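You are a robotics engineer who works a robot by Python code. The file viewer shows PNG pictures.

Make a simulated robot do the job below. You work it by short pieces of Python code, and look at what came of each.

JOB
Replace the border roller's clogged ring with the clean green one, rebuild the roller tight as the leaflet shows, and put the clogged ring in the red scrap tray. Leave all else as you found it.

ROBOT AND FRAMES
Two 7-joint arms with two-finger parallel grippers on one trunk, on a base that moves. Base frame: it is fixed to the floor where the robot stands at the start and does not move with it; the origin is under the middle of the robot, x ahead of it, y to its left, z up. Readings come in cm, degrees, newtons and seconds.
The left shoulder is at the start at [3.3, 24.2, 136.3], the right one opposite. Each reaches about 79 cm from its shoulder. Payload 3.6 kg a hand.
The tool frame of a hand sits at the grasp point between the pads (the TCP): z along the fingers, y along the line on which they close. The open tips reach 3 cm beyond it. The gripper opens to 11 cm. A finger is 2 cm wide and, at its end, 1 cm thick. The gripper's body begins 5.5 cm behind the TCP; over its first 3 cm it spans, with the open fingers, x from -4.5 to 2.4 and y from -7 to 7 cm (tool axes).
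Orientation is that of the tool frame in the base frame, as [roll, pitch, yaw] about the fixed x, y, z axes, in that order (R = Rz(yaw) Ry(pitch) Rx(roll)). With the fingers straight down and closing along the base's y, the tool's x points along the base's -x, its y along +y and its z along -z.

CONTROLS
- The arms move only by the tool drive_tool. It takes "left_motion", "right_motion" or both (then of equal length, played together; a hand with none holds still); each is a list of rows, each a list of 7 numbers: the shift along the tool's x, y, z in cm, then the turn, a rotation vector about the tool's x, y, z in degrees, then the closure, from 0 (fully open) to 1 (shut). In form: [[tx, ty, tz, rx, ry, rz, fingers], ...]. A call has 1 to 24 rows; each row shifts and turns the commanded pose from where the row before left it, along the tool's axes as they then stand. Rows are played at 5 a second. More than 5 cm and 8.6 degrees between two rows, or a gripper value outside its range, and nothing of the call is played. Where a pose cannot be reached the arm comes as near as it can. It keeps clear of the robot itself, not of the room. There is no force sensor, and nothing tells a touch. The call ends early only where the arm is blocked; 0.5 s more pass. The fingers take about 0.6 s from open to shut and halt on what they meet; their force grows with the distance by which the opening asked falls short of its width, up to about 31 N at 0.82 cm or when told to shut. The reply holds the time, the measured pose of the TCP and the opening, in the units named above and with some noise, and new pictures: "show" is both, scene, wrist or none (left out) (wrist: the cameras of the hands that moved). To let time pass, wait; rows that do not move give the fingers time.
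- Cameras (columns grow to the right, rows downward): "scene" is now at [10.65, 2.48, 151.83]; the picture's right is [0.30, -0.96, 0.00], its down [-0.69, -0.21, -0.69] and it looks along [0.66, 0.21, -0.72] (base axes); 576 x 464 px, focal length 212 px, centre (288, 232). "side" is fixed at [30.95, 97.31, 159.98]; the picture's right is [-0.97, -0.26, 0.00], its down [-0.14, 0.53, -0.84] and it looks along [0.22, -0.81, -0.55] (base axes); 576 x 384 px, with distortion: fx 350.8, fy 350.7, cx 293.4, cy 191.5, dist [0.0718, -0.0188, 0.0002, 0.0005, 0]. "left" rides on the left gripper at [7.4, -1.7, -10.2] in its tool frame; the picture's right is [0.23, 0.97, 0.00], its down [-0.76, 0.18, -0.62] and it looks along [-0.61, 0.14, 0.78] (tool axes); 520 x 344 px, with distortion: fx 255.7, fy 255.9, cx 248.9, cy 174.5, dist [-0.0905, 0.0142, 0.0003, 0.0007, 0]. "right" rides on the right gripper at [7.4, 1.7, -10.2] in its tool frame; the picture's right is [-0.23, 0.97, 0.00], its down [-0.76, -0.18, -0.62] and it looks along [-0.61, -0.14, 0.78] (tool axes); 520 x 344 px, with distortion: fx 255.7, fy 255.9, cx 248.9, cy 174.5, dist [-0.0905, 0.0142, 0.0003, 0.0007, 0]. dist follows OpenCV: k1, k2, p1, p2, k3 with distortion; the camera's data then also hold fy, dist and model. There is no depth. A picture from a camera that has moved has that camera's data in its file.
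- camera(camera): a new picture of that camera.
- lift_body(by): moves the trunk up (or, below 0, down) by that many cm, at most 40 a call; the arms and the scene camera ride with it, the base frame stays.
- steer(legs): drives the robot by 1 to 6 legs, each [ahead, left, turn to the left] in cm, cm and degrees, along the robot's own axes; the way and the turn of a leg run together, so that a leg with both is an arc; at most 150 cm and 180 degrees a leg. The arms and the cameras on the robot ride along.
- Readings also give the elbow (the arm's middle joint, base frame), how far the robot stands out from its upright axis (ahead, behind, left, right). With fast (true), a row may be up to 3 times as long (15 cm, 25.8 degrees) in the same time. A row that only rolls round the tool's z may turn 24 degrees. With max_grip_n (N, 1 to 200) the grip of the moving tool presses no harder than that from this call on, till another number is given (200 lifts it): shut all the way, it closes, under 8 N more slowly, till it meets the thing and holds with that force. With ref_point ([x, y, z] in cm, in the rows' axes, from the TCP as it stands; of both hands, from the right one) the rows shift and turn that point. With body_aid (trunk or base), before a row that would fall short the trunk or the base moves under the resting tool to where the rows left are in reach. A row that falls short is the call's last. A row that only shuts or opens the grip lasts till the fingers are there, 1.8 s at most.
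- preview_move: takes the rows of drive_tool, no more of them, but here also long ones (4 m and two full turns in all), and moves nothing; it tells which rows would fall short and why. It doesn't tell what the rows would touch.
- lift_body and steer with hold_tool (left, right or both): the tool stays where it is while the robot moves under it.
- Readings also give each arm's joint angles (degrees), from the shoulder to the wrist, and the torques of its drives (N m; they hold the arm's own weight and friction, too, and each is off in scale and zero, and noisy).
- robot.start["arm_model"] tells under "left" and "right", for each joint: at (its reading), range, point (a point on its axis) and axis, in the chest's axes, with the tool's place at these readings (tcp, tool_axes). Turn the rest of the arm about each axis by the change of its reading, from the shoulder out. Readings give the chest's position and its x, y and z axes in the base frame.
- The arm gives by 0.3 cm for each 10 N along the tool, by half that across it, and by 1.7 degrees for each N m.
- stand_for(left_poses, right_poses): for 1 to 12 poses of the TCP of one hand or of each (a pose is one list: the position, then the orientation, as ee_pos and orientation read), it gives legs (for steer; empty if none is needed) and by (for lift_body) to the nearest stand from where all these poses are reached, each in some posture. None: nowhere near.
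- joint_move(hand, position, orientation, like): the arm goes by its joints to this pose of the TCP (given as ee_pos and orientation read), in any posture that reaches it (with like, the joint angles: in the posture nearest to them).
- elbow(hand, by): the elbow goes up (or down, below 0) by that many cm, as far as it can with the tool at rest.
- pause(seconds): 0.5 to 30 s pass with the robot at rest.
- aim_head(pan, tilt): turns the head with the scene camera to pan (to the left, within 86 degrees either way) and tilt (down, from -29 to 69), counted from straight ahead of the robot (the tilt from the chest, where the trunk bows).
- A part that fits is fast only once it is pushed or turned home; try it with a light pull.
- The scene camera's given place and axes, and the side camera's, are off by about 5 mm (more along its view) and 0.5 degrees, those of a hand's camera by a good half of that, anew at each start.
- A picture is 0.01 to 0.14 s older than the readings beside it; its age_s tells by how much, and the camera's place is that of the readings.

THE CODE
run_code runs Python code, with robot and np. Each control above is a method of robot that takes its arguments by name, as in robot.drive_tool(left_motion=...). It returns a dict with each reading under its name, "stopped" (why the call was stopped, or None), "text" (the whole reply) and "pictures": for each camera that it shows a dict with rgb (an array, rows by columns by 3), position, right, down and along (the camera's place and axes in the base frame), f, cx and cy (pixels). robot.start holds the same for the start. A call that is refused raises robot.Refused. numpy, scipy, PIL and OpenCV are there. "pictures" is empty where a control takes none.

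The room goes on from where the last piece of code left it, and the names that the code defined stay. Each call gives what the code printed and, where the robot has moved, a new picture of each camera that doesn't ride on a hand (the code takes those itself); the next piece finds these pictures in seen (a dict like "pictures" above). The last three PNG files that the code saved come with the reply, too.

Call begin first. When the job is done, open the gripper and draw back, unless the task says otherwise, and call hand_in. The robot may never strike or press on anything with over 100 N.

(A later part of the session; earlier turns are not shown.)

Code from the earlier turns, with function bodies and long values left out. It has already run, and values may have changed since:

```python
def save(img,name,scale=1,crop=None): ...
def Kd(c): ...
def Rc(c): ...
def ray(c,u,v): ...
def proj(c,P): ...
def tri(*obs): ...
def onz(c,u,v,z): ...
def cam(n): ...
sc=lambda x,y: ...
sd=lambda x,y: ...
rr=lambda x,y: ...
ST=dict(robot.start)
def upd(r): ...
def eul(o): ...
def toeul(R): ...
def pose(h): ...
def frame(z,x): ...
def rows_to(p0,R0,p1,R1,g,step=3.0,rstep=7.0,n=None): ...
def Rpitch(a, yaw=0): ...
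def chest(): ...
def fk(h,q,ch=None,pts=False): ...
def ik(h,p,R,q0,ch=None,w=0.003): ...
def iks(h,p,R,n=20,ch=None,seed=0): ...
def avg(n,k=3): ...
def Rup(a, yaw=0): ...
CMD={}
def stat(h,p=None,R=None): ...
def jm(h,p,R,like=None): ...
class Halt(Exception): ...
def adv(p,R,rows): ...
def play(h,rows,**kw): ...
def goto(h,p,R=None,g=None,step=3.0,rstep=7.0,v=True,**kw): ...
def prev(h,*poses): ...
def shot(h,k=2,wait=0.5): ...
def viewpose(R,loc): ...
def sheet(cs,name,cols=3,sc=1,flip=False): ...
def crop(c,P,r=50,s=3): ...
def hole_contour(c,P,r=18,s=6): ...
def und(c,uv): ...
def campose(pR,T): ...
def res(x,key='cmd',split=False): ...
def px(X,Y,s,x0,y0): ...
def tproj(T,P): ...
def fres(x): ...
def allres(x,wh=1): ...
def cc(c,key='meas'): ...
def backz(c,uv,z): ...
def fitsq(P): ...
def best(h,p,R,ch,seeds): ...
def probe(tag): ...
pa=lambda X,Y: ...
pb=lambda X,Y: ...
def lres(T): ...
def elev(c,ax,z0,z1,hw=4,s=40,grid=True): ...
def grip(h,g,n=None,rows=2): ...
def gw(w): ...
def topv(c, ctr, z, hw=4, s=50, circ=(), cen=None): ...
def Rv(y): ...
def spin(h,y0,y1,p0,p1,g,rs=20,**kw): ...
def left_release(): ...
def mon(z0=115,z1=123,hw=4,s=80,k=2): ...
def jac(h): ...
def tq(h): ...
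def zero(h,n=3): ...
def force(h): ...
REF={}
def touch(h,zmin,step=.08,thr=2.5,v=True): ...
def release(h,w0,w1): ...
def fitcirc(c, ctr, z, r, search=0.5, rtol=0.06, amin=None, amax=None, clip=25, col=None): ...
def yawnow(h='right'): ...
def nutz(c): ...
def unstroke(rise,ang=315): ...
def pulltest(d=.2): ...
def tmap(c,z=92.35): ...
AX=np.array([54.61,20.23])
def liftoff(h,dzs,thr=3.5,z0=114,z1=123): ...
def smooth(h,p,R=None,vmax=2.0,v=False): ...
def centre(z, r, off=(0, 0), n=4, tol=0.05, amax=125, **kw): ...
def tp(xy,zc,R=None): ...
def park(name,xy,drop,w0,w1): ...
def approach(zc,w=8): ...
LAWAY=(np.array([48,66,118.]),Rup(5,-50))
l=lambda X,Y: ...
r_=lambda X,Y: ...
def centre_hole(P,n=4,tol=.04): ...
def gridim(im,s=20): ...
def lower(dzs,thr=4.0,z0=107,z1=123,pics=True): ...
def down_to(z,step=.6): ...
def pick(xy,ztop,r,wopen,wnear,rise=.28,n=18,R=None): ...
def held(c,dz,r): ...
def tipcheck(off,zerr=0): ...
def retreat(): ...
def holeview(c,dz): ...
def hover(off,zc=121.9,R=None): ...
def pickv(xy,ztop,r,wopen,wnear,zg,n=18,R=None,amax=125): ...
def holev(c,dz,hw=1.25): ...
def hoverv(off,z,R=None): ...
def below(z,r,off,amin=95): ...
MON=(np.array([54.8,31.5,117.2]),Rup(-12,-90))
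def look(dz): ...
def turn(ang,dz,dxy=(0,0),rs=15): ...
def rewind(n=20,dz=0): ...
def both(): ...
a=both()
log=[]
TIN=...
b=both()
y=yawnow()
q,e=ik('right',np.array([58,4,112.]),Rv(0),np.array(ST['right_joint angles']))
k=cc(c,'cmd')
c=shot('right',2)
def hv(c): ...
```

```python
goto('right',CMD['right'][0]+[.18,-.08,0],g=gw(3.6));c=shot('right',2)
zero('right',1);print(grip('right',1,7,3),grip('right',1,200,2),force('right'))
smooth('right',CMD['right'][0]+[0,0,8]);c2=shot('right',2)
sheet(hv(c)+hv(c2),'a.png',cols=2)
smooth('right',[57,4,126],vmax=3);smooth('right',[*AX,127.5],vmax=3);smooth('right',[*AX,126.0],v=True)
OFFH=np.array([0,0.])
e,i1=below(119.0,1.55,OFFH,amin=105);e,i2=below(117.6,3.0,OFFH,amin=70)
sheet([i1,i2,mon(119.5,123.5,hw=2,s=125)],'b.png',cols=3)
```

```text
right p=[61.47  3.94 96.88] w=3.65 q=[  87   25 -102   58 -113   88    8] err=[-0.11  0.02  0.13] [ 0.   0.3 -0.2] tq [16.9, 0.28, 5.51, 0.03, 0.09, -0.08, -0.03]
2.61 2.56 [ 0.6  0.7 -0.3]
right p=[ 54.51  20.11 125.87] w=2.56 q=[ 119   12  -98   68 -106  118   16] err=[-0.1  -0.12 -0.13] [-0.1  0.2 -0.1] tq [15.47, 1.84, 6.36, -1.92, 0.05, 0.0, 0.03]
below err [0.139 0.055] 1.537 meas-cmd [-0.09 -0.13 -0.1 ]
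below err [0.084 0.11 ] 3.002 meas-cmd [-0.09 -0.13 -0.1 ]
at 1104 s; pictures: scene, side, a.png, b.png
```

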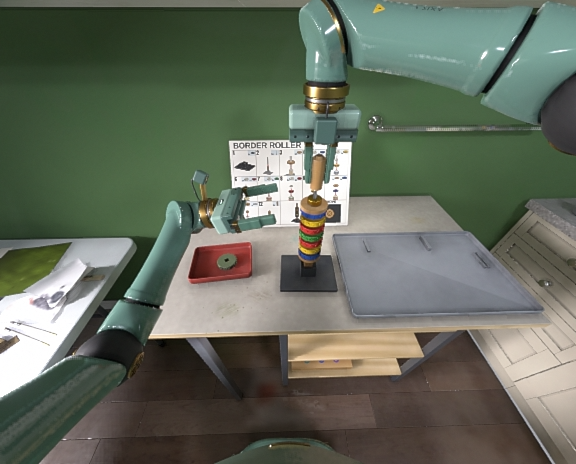

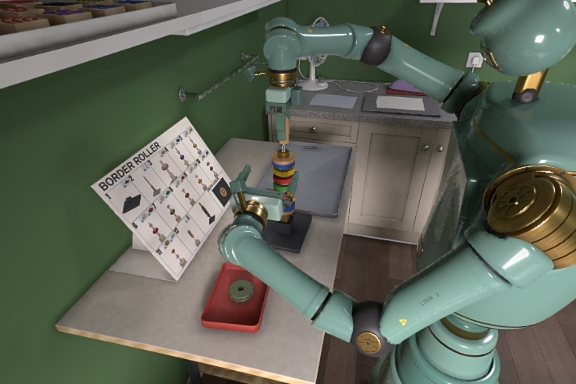

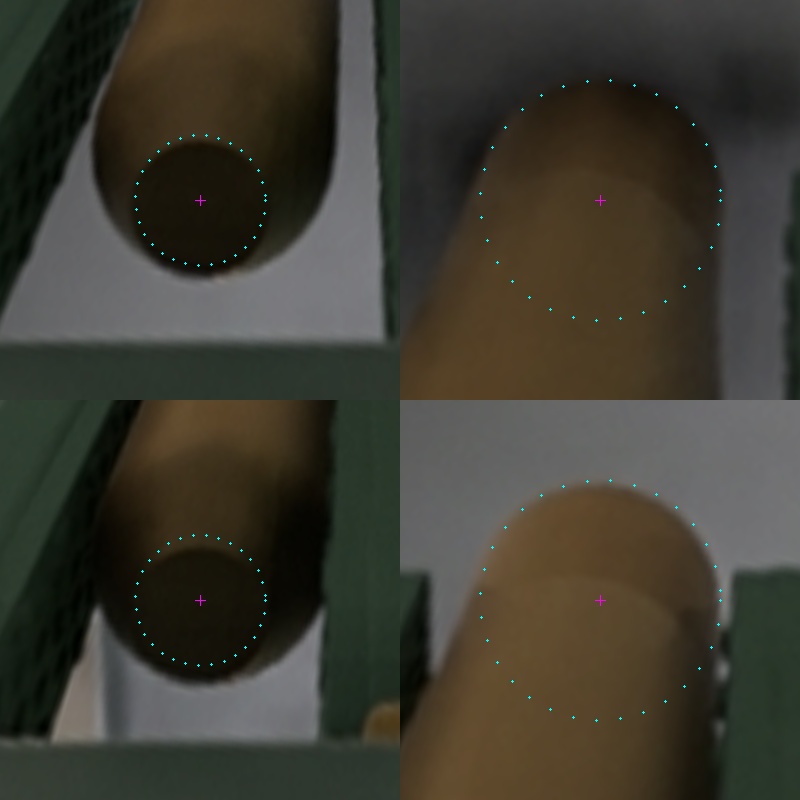

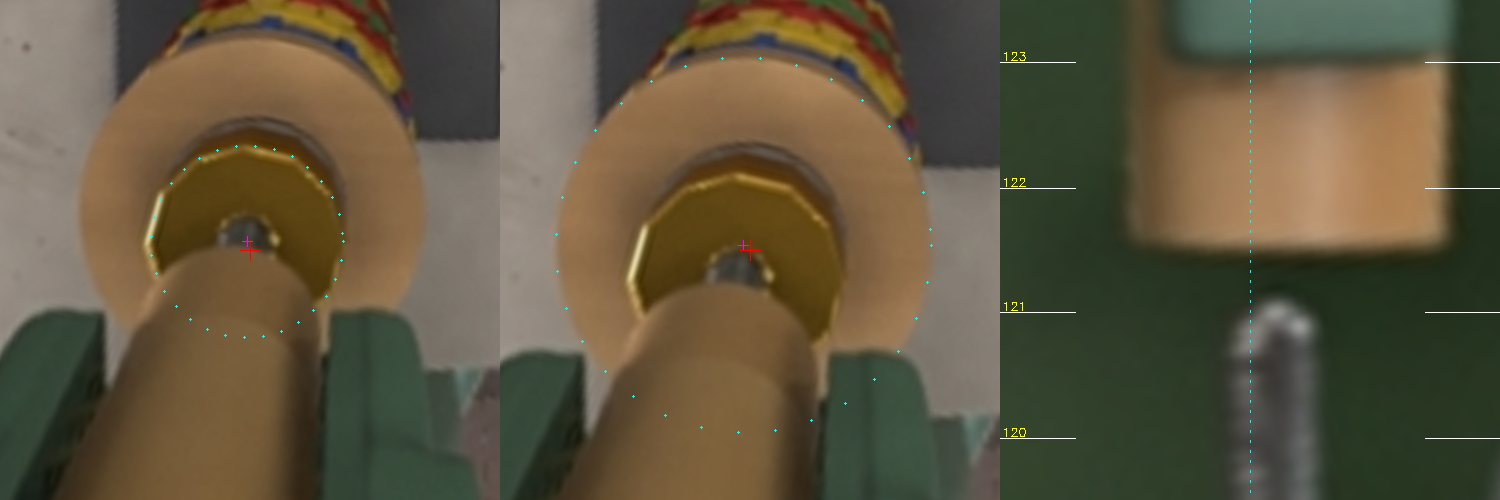

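```python
goto('right',CMD['right'][0]+[.11,.08,-.2],v=False)
e,i1=below(119.0,1.55,OFFH,amin=105);m1=mon(119.5,123.5,hw=2,s=125)
zero('right',2);ims,hit=lower((.1,.1,.1,.1,.15,.15,.2,.3,.3,.2,.1,.1,.1,.1,.1,.1,.1),pics=False,thr=3.5)
sheet([i1,m1,mon(118,122,hw=2,s=125)],'a.png',cols=3);stat('right')
```

```text
below err [-0.051 -0.024] 1.567 meas-cmd [-0.03 -0.05  0.02]
125.7 [ 0.2 -0.4 -0.4] 2.56 | 125.6 [ 0.3 -0.  -1.2] 2.56 | 125.5 [-0.  -1.3  0.2] 2.56 | 125.4 [ 0.5  0.4 -0.1] 2.56 | 125.25 [-0.2 -0.5  0.7] 2.56 | 125.1 [ 0.1  0.4 -0.9] 2.56 | 124.9 [ 0.3  0.5 -0.9] 2.56 | 124.6 [ 0.7  0.7 -1.1] 2.56 | 124.3 [-0.  -0.3 -0.6] 2.56 | 124.1 [-0.3 -0.5  0.4] 2.56 | 124.0 [ 0.2  0.9 -0.8] 2.56 | 123.9 [ 0.1  0.1 -0.5] 2.56 | 123.8 [ 0.1 -0.3  0.2] 2.56 | 123.7 [0.3 0.4 0.1] 2.56 | 123.6 [-0.1 -0.3 -0.1] 2.56 | 123.5 [ 0.6  0.6 -0.6] 2.56 | 123.4 [ 0.2 -0.4 -2.1] 2.56 | 
right p=[ 54.66  20.22 123.51] w=2.56 q=[ 116   12  -98   70 -107  116   18] err=[-0.06 -0.09  0.11] [-0.1  0.2 -0.1] tq [15.08, 1.15, 5.08, -1.67, 0.08, -0.06, -0.1]
at 1116 s; pictures: scene, side, a.png
```

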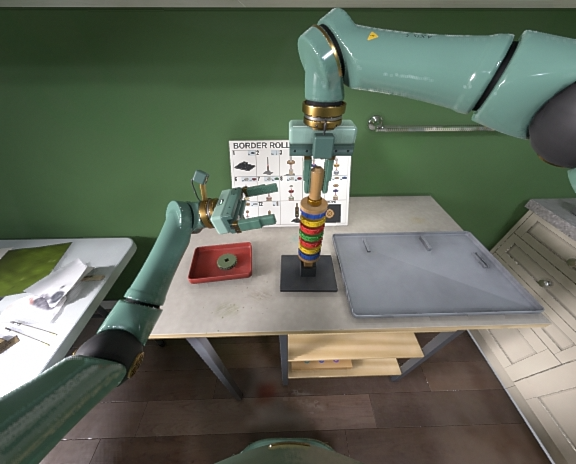

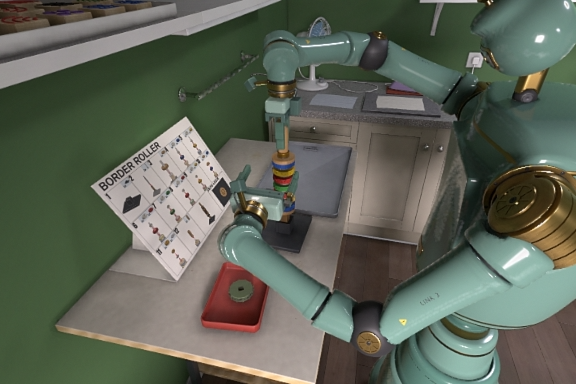

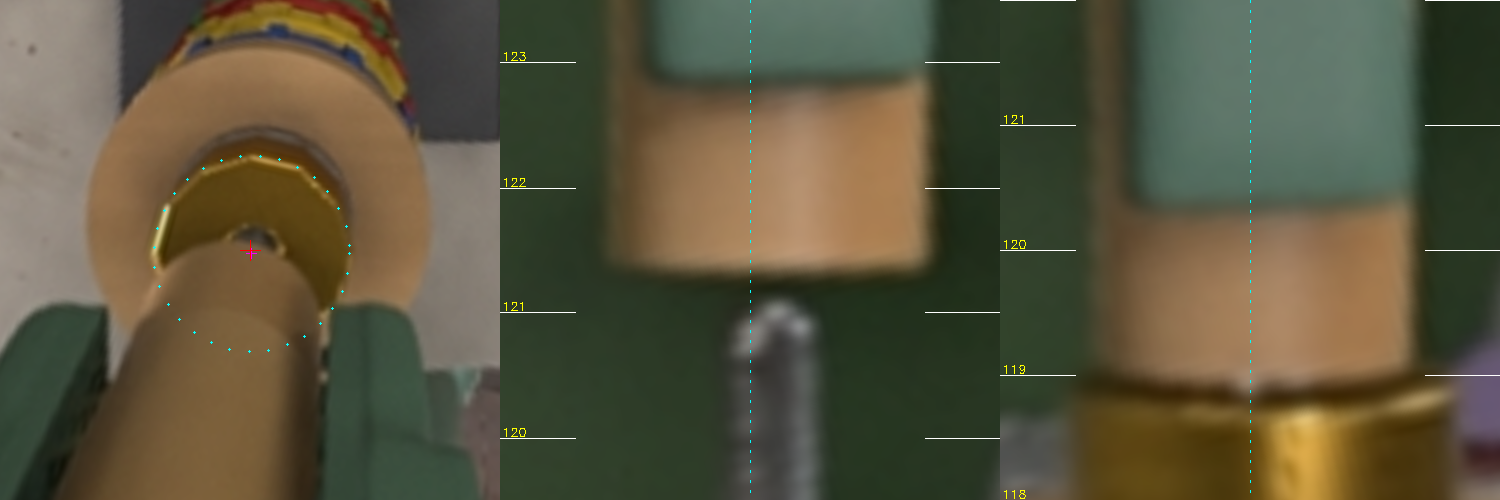

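```python
ims,hit=lower((.1,)*8,pics=False,thr=15)
m1=mon(117,122,hw=2.5,s=100)
goto('right',[*CMD['right'][0][:2],123.55],step=.3,v=False);print('relaxed',force('right'));m2=mon(117,122,hw=2.5,s=100)
for z in(123.65,123.75,123.85):
    goto('right',[*CMD['right'][0][:2],z],v=False);f=force('right');print(z,f)
    if f[2]>5:break
m3=mon(117,122,hw=2.5,s=100)
sheet([m1,m2,m3],'a.png',cols=3)
```

```text
123.3 [-0.   0.2 -5.8] 2.56 | 123.2 [ 0.6  1.4 -6.2] 2.56 | 123.1 [ 0.5  1.1 -7.5] 2.56 | 123.0 [ -0.7   0.6 -11. ] 2.56 | 122.9 [ -0.    1.1 -14.4] 2.56 | 122.8 [ -0.2   1.2 -16. ] 2.56 | CONTACT
relaxed [ 0.6  0.7 -1.6]
123.65 [ 0.8  0.7 -1.1]
123.75 [0.9 0.6 5.1]
at 1121 s; pictures: scene, side, a.png
```

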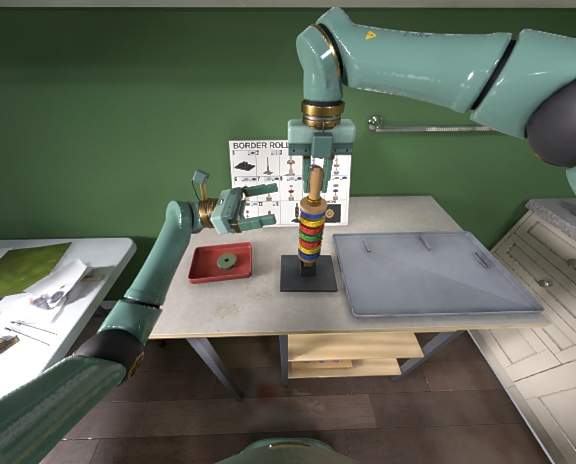

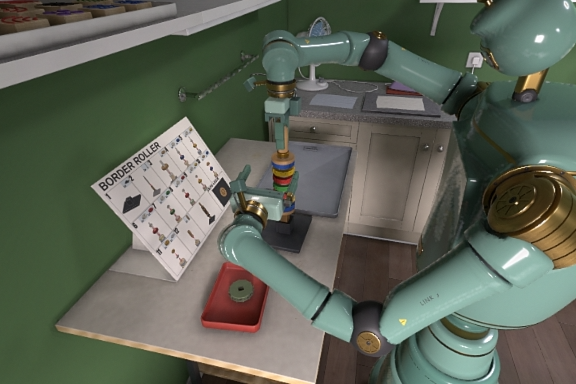

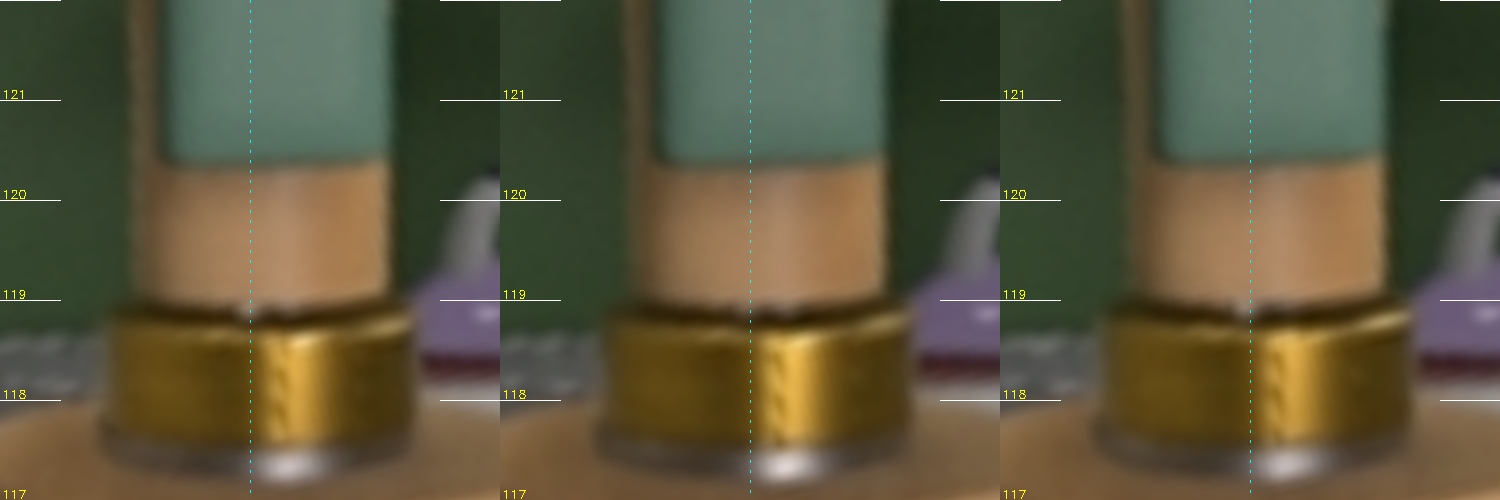

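```python
for z in(123.85,123.95,124.05):
    goto('right',[*CMD['right'][0][:2],z],v=False);f=force('right');print(z,f)
    if f[2]>8.5:break
m3=mon(116,122,hw=3.2,s=80)
goto('right',[*CMD['right'][0][:2],123.5],step=.2,v=False);ims,hit=lower((.1,)*7,pics=False,thr=12)
goto('right',[*CMD['right'][0][:2],123.5],step=.3,v=False);print(force('right'))
release('right',2.6,6)
m4=mon(116,122,hw=3.2,s=80)
sheet([m3,m4],'a.png',cols=2)
```

```text
123.85 [0.4 0.4 6.8]
123.95 [0.4 0.9 7.1]
124.05 [0.5 1.3 7.7]
123.4 [ 0.7  1.2 -5.6] 2.56 | 123.3 [ 0.8  0.8 -8.6] 2.56 | 123.2 [ -0.4   0.6 -10.2] 2.56 | 123.1 [  0.3   1.1 -12.3] 2.56 | CONTACT
[-0.   0.8 -3.6]
at 1127 s; pictures: scene, side, a.png
```

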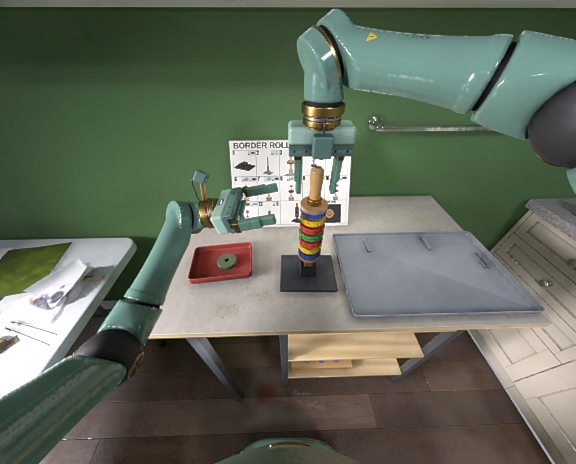

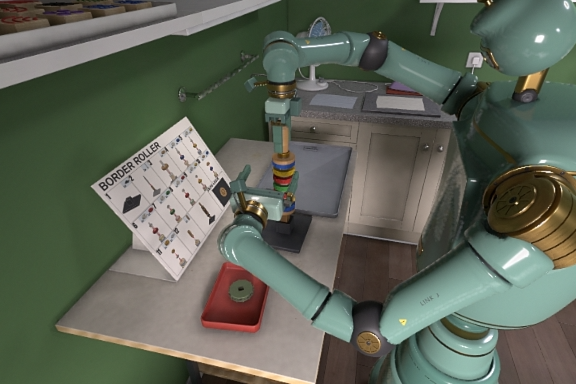

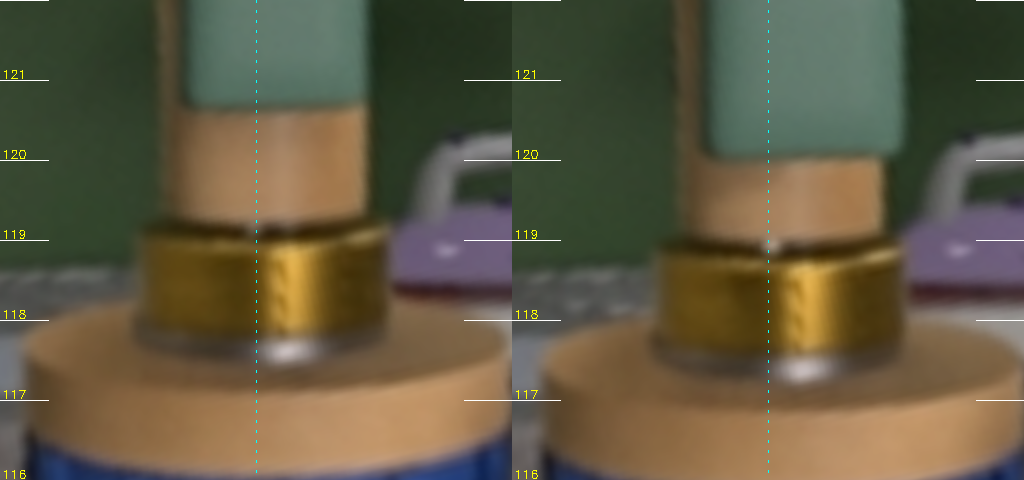

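```python
print(CMD)
r=goto('right',[54.7,20.3,130.8],g=0,step=2)
try: stat()
except Exception as e: print(e)
r=goto('right',[46,16,131])
r=goto('right',[42,-5,130])
print(r['text'] if isinstance(r,dict) else r)
save(mon(100,127,s=40,hw=6),'a.png')
```

```text
{'right': (array([ 54.72,  20.31, 123.5 ]), array([[ 1.000000e+00,  0.000000e+00,  6.123234e-17],
       [ 0.000000e+00, -1.000000e+00,  0.000000e+00],
       [ 6.123234e-17,  0.000000e+00, -1.000000e+00]])), 'left': (array([ 54.8,  31.5, 117.2]), array([[-3.69513682e-17, -1.00000000e+00,  1.38181703e-16],
       [ 2.07911691e-01, -2.75620359e-16, -9.78147601e-01],
       [ 9.78147601e-01,  2.36500587e-17,  2.07911691e-01]]))}
right p=[ 54.8   20.3  130.77] w=11.01 q=[ 124    8 -101   59 -104  124    8] err=[ 0.1  -0.   -0.03] [-0.1  0.1 -0.2] tq [15.72, 1.96, 5.46, -2.49, 0.08, -0.05, 0.05]
stat() missing 1 required positional argument: 'h'
right p=[ 46.29  15.87 130.9 ] w=11.01 q=[ 126   25  -93   91 -105  124   24] err=[ 0.29 -0.13 -0.1 ] [ 0.   0.1 -0.2] tq [13.36, -0.84, 6.12, -2.52, 0.12, 0.12, -0.05]
right p=[ 41.89  -4.82 129.84] w=11.01 q=[ 137   59 -104  107 -111  132    0] err=[-0.11  0.18 -0.16] [0.2 0.  0. ] tq [10.11, -5.57, 5.48, -1.57, 0.06, 0.12, 0.06]
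clock: 1132.0
left_ee_pos: [54.86, 31.52, 117.25]
left_orientation: [-0.7, -78.0, 90.9]
left_gripper_width: 10.97
left_joint angles: [39.7, 12.4, -15.7, 81.0, 141.6, -86.0, 134.7]
left_joint torques: [15.04, 1.38, 1.88, 5.41, 0.61, 0.55, 0.05]
left_elbow: [27.92, 56.05, 105.05]
right_ee_pos: [41.89, -4.82, 129.84]
right_orientation: [-179.8, 0.0, 0.0]
right_gripper_width: 11.01
right_joint angles: [136.7, 59.4, -104.5, 107.3, -111.4, 132.4, 0.2]
right_joint torques: [10.11, -5.57, 5.48, -1.57, 0.06, 0.12, 0.06]
right_elbow: [21.6, -23.85, 140.07]
right joints allow a turn about the tool's z of: [190.0, -170.0]
trunk travel left (down, up): [-39.7, 36.6]
robot x, y, heading: [3.13, 25.91, -0.1]
stands out: [58.9, 29.6, 36.4, 56.7]
chest position: [5.82, 25.65, 128.47]
chest axes: [[0.9972, -0.0002, -0.0745], [0.0003, 1.0, 0.0002], [0.0745, -0.0002, 0.9972]]
head pan, tilt: [0.0, 42.0]
at 1132 s; pictures: scene, side, a.png
```

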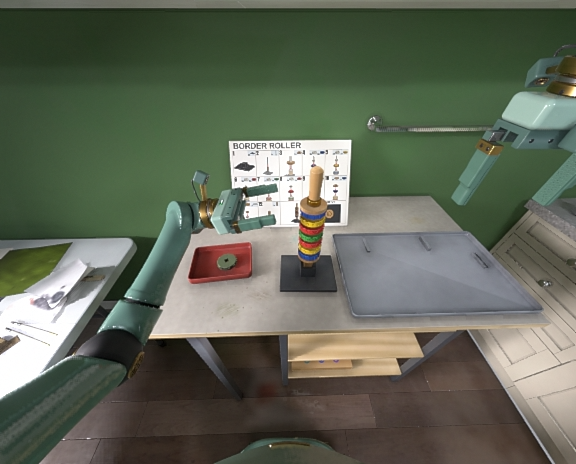

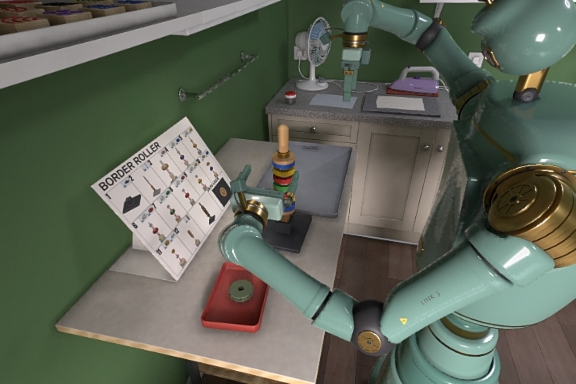

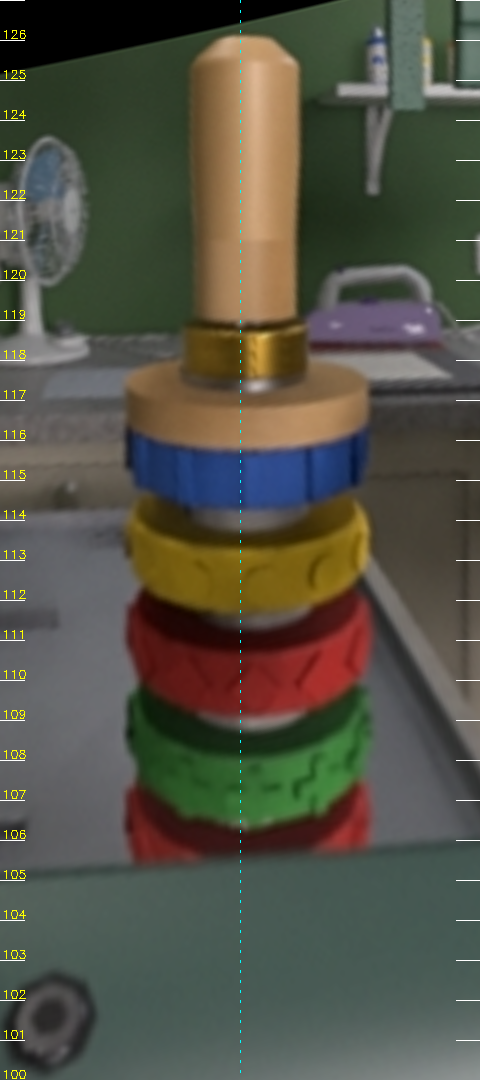

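```python
r=goto('left',[53,45,118])
r=goto('left',*LAWAY)
from PIL import Image
s=robot.camera(camera='scene')['pictures']['scene']['rgb']
Image.fromarray(s[130:330,170:400]).resize((920,800),Image.LANCZOS).save('a.png')
s=robot.camera(camera='left')['pictures']['left']['rgb']
Image.fromarray(s).resize((1040,688),Image.LANCZOS).save('b.png')
```

```text
left p=[ 53.08  45.11 118.21] w=10.97 q=[ 37  27  -8  82 160 -99 140] err=[0.08 0.11 0.21] [ 0.  -0.1  0.2] tq [13.85, 5.47, 2.06, 4.42, 0.72, 0.48, 0.06]
left p=[ 47.69  66.01 118.08] w=10.97 q=[  3  48  28 102 140 -78 146] err=[-0.31  0.01  0.08] [ 0.2  0.2 -0.2] tq [7.25, 12.68, 4.03, 3.08, 0.61, 0.57, 0.04]
at 1135 s; pictures: scene, side, a.png, b.png
```

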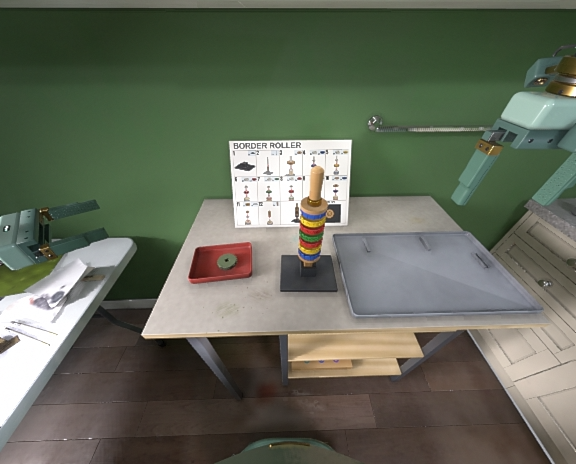

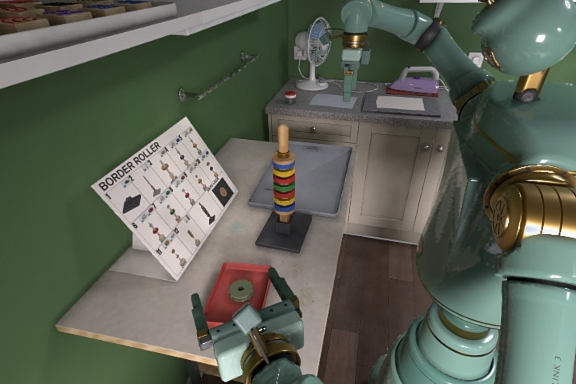

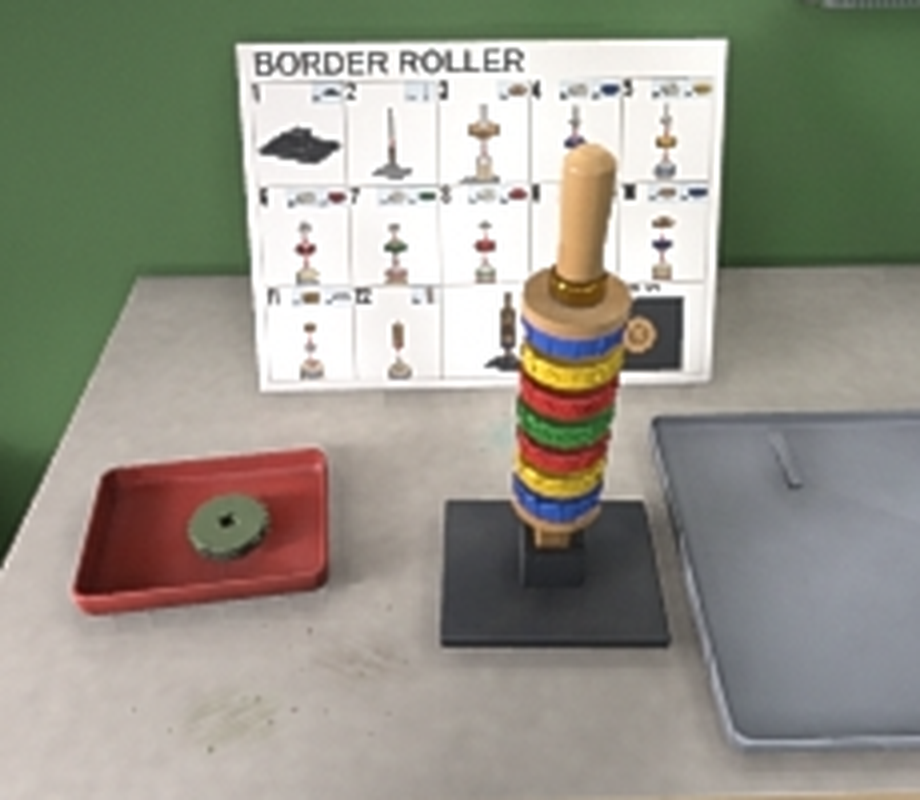

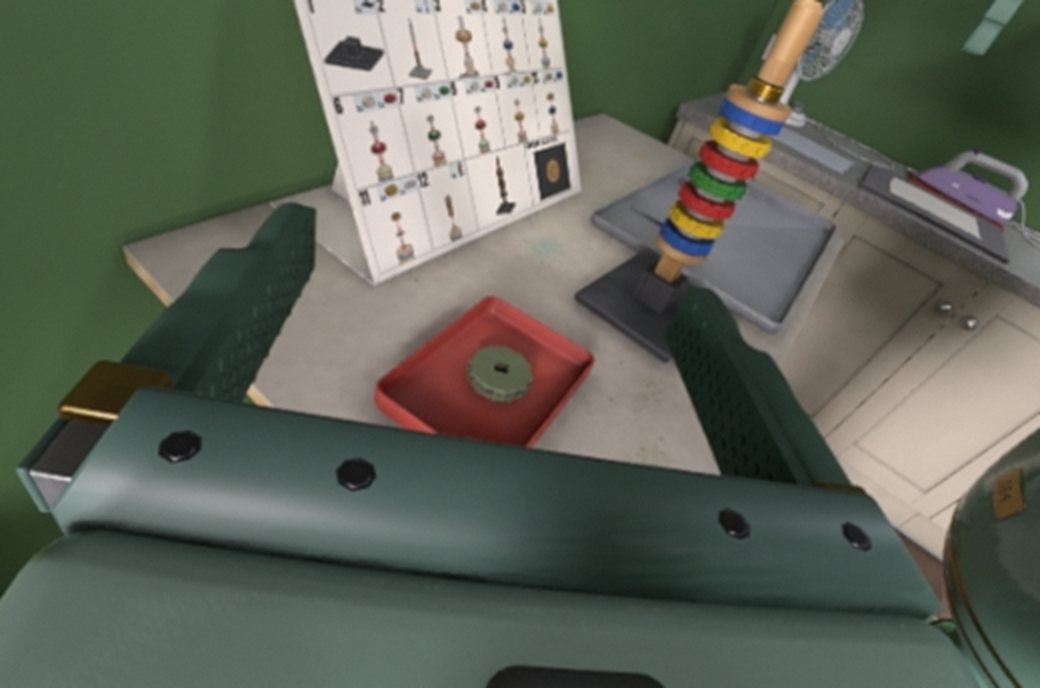

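Request:
hand_in()

```text
Handed in.
```

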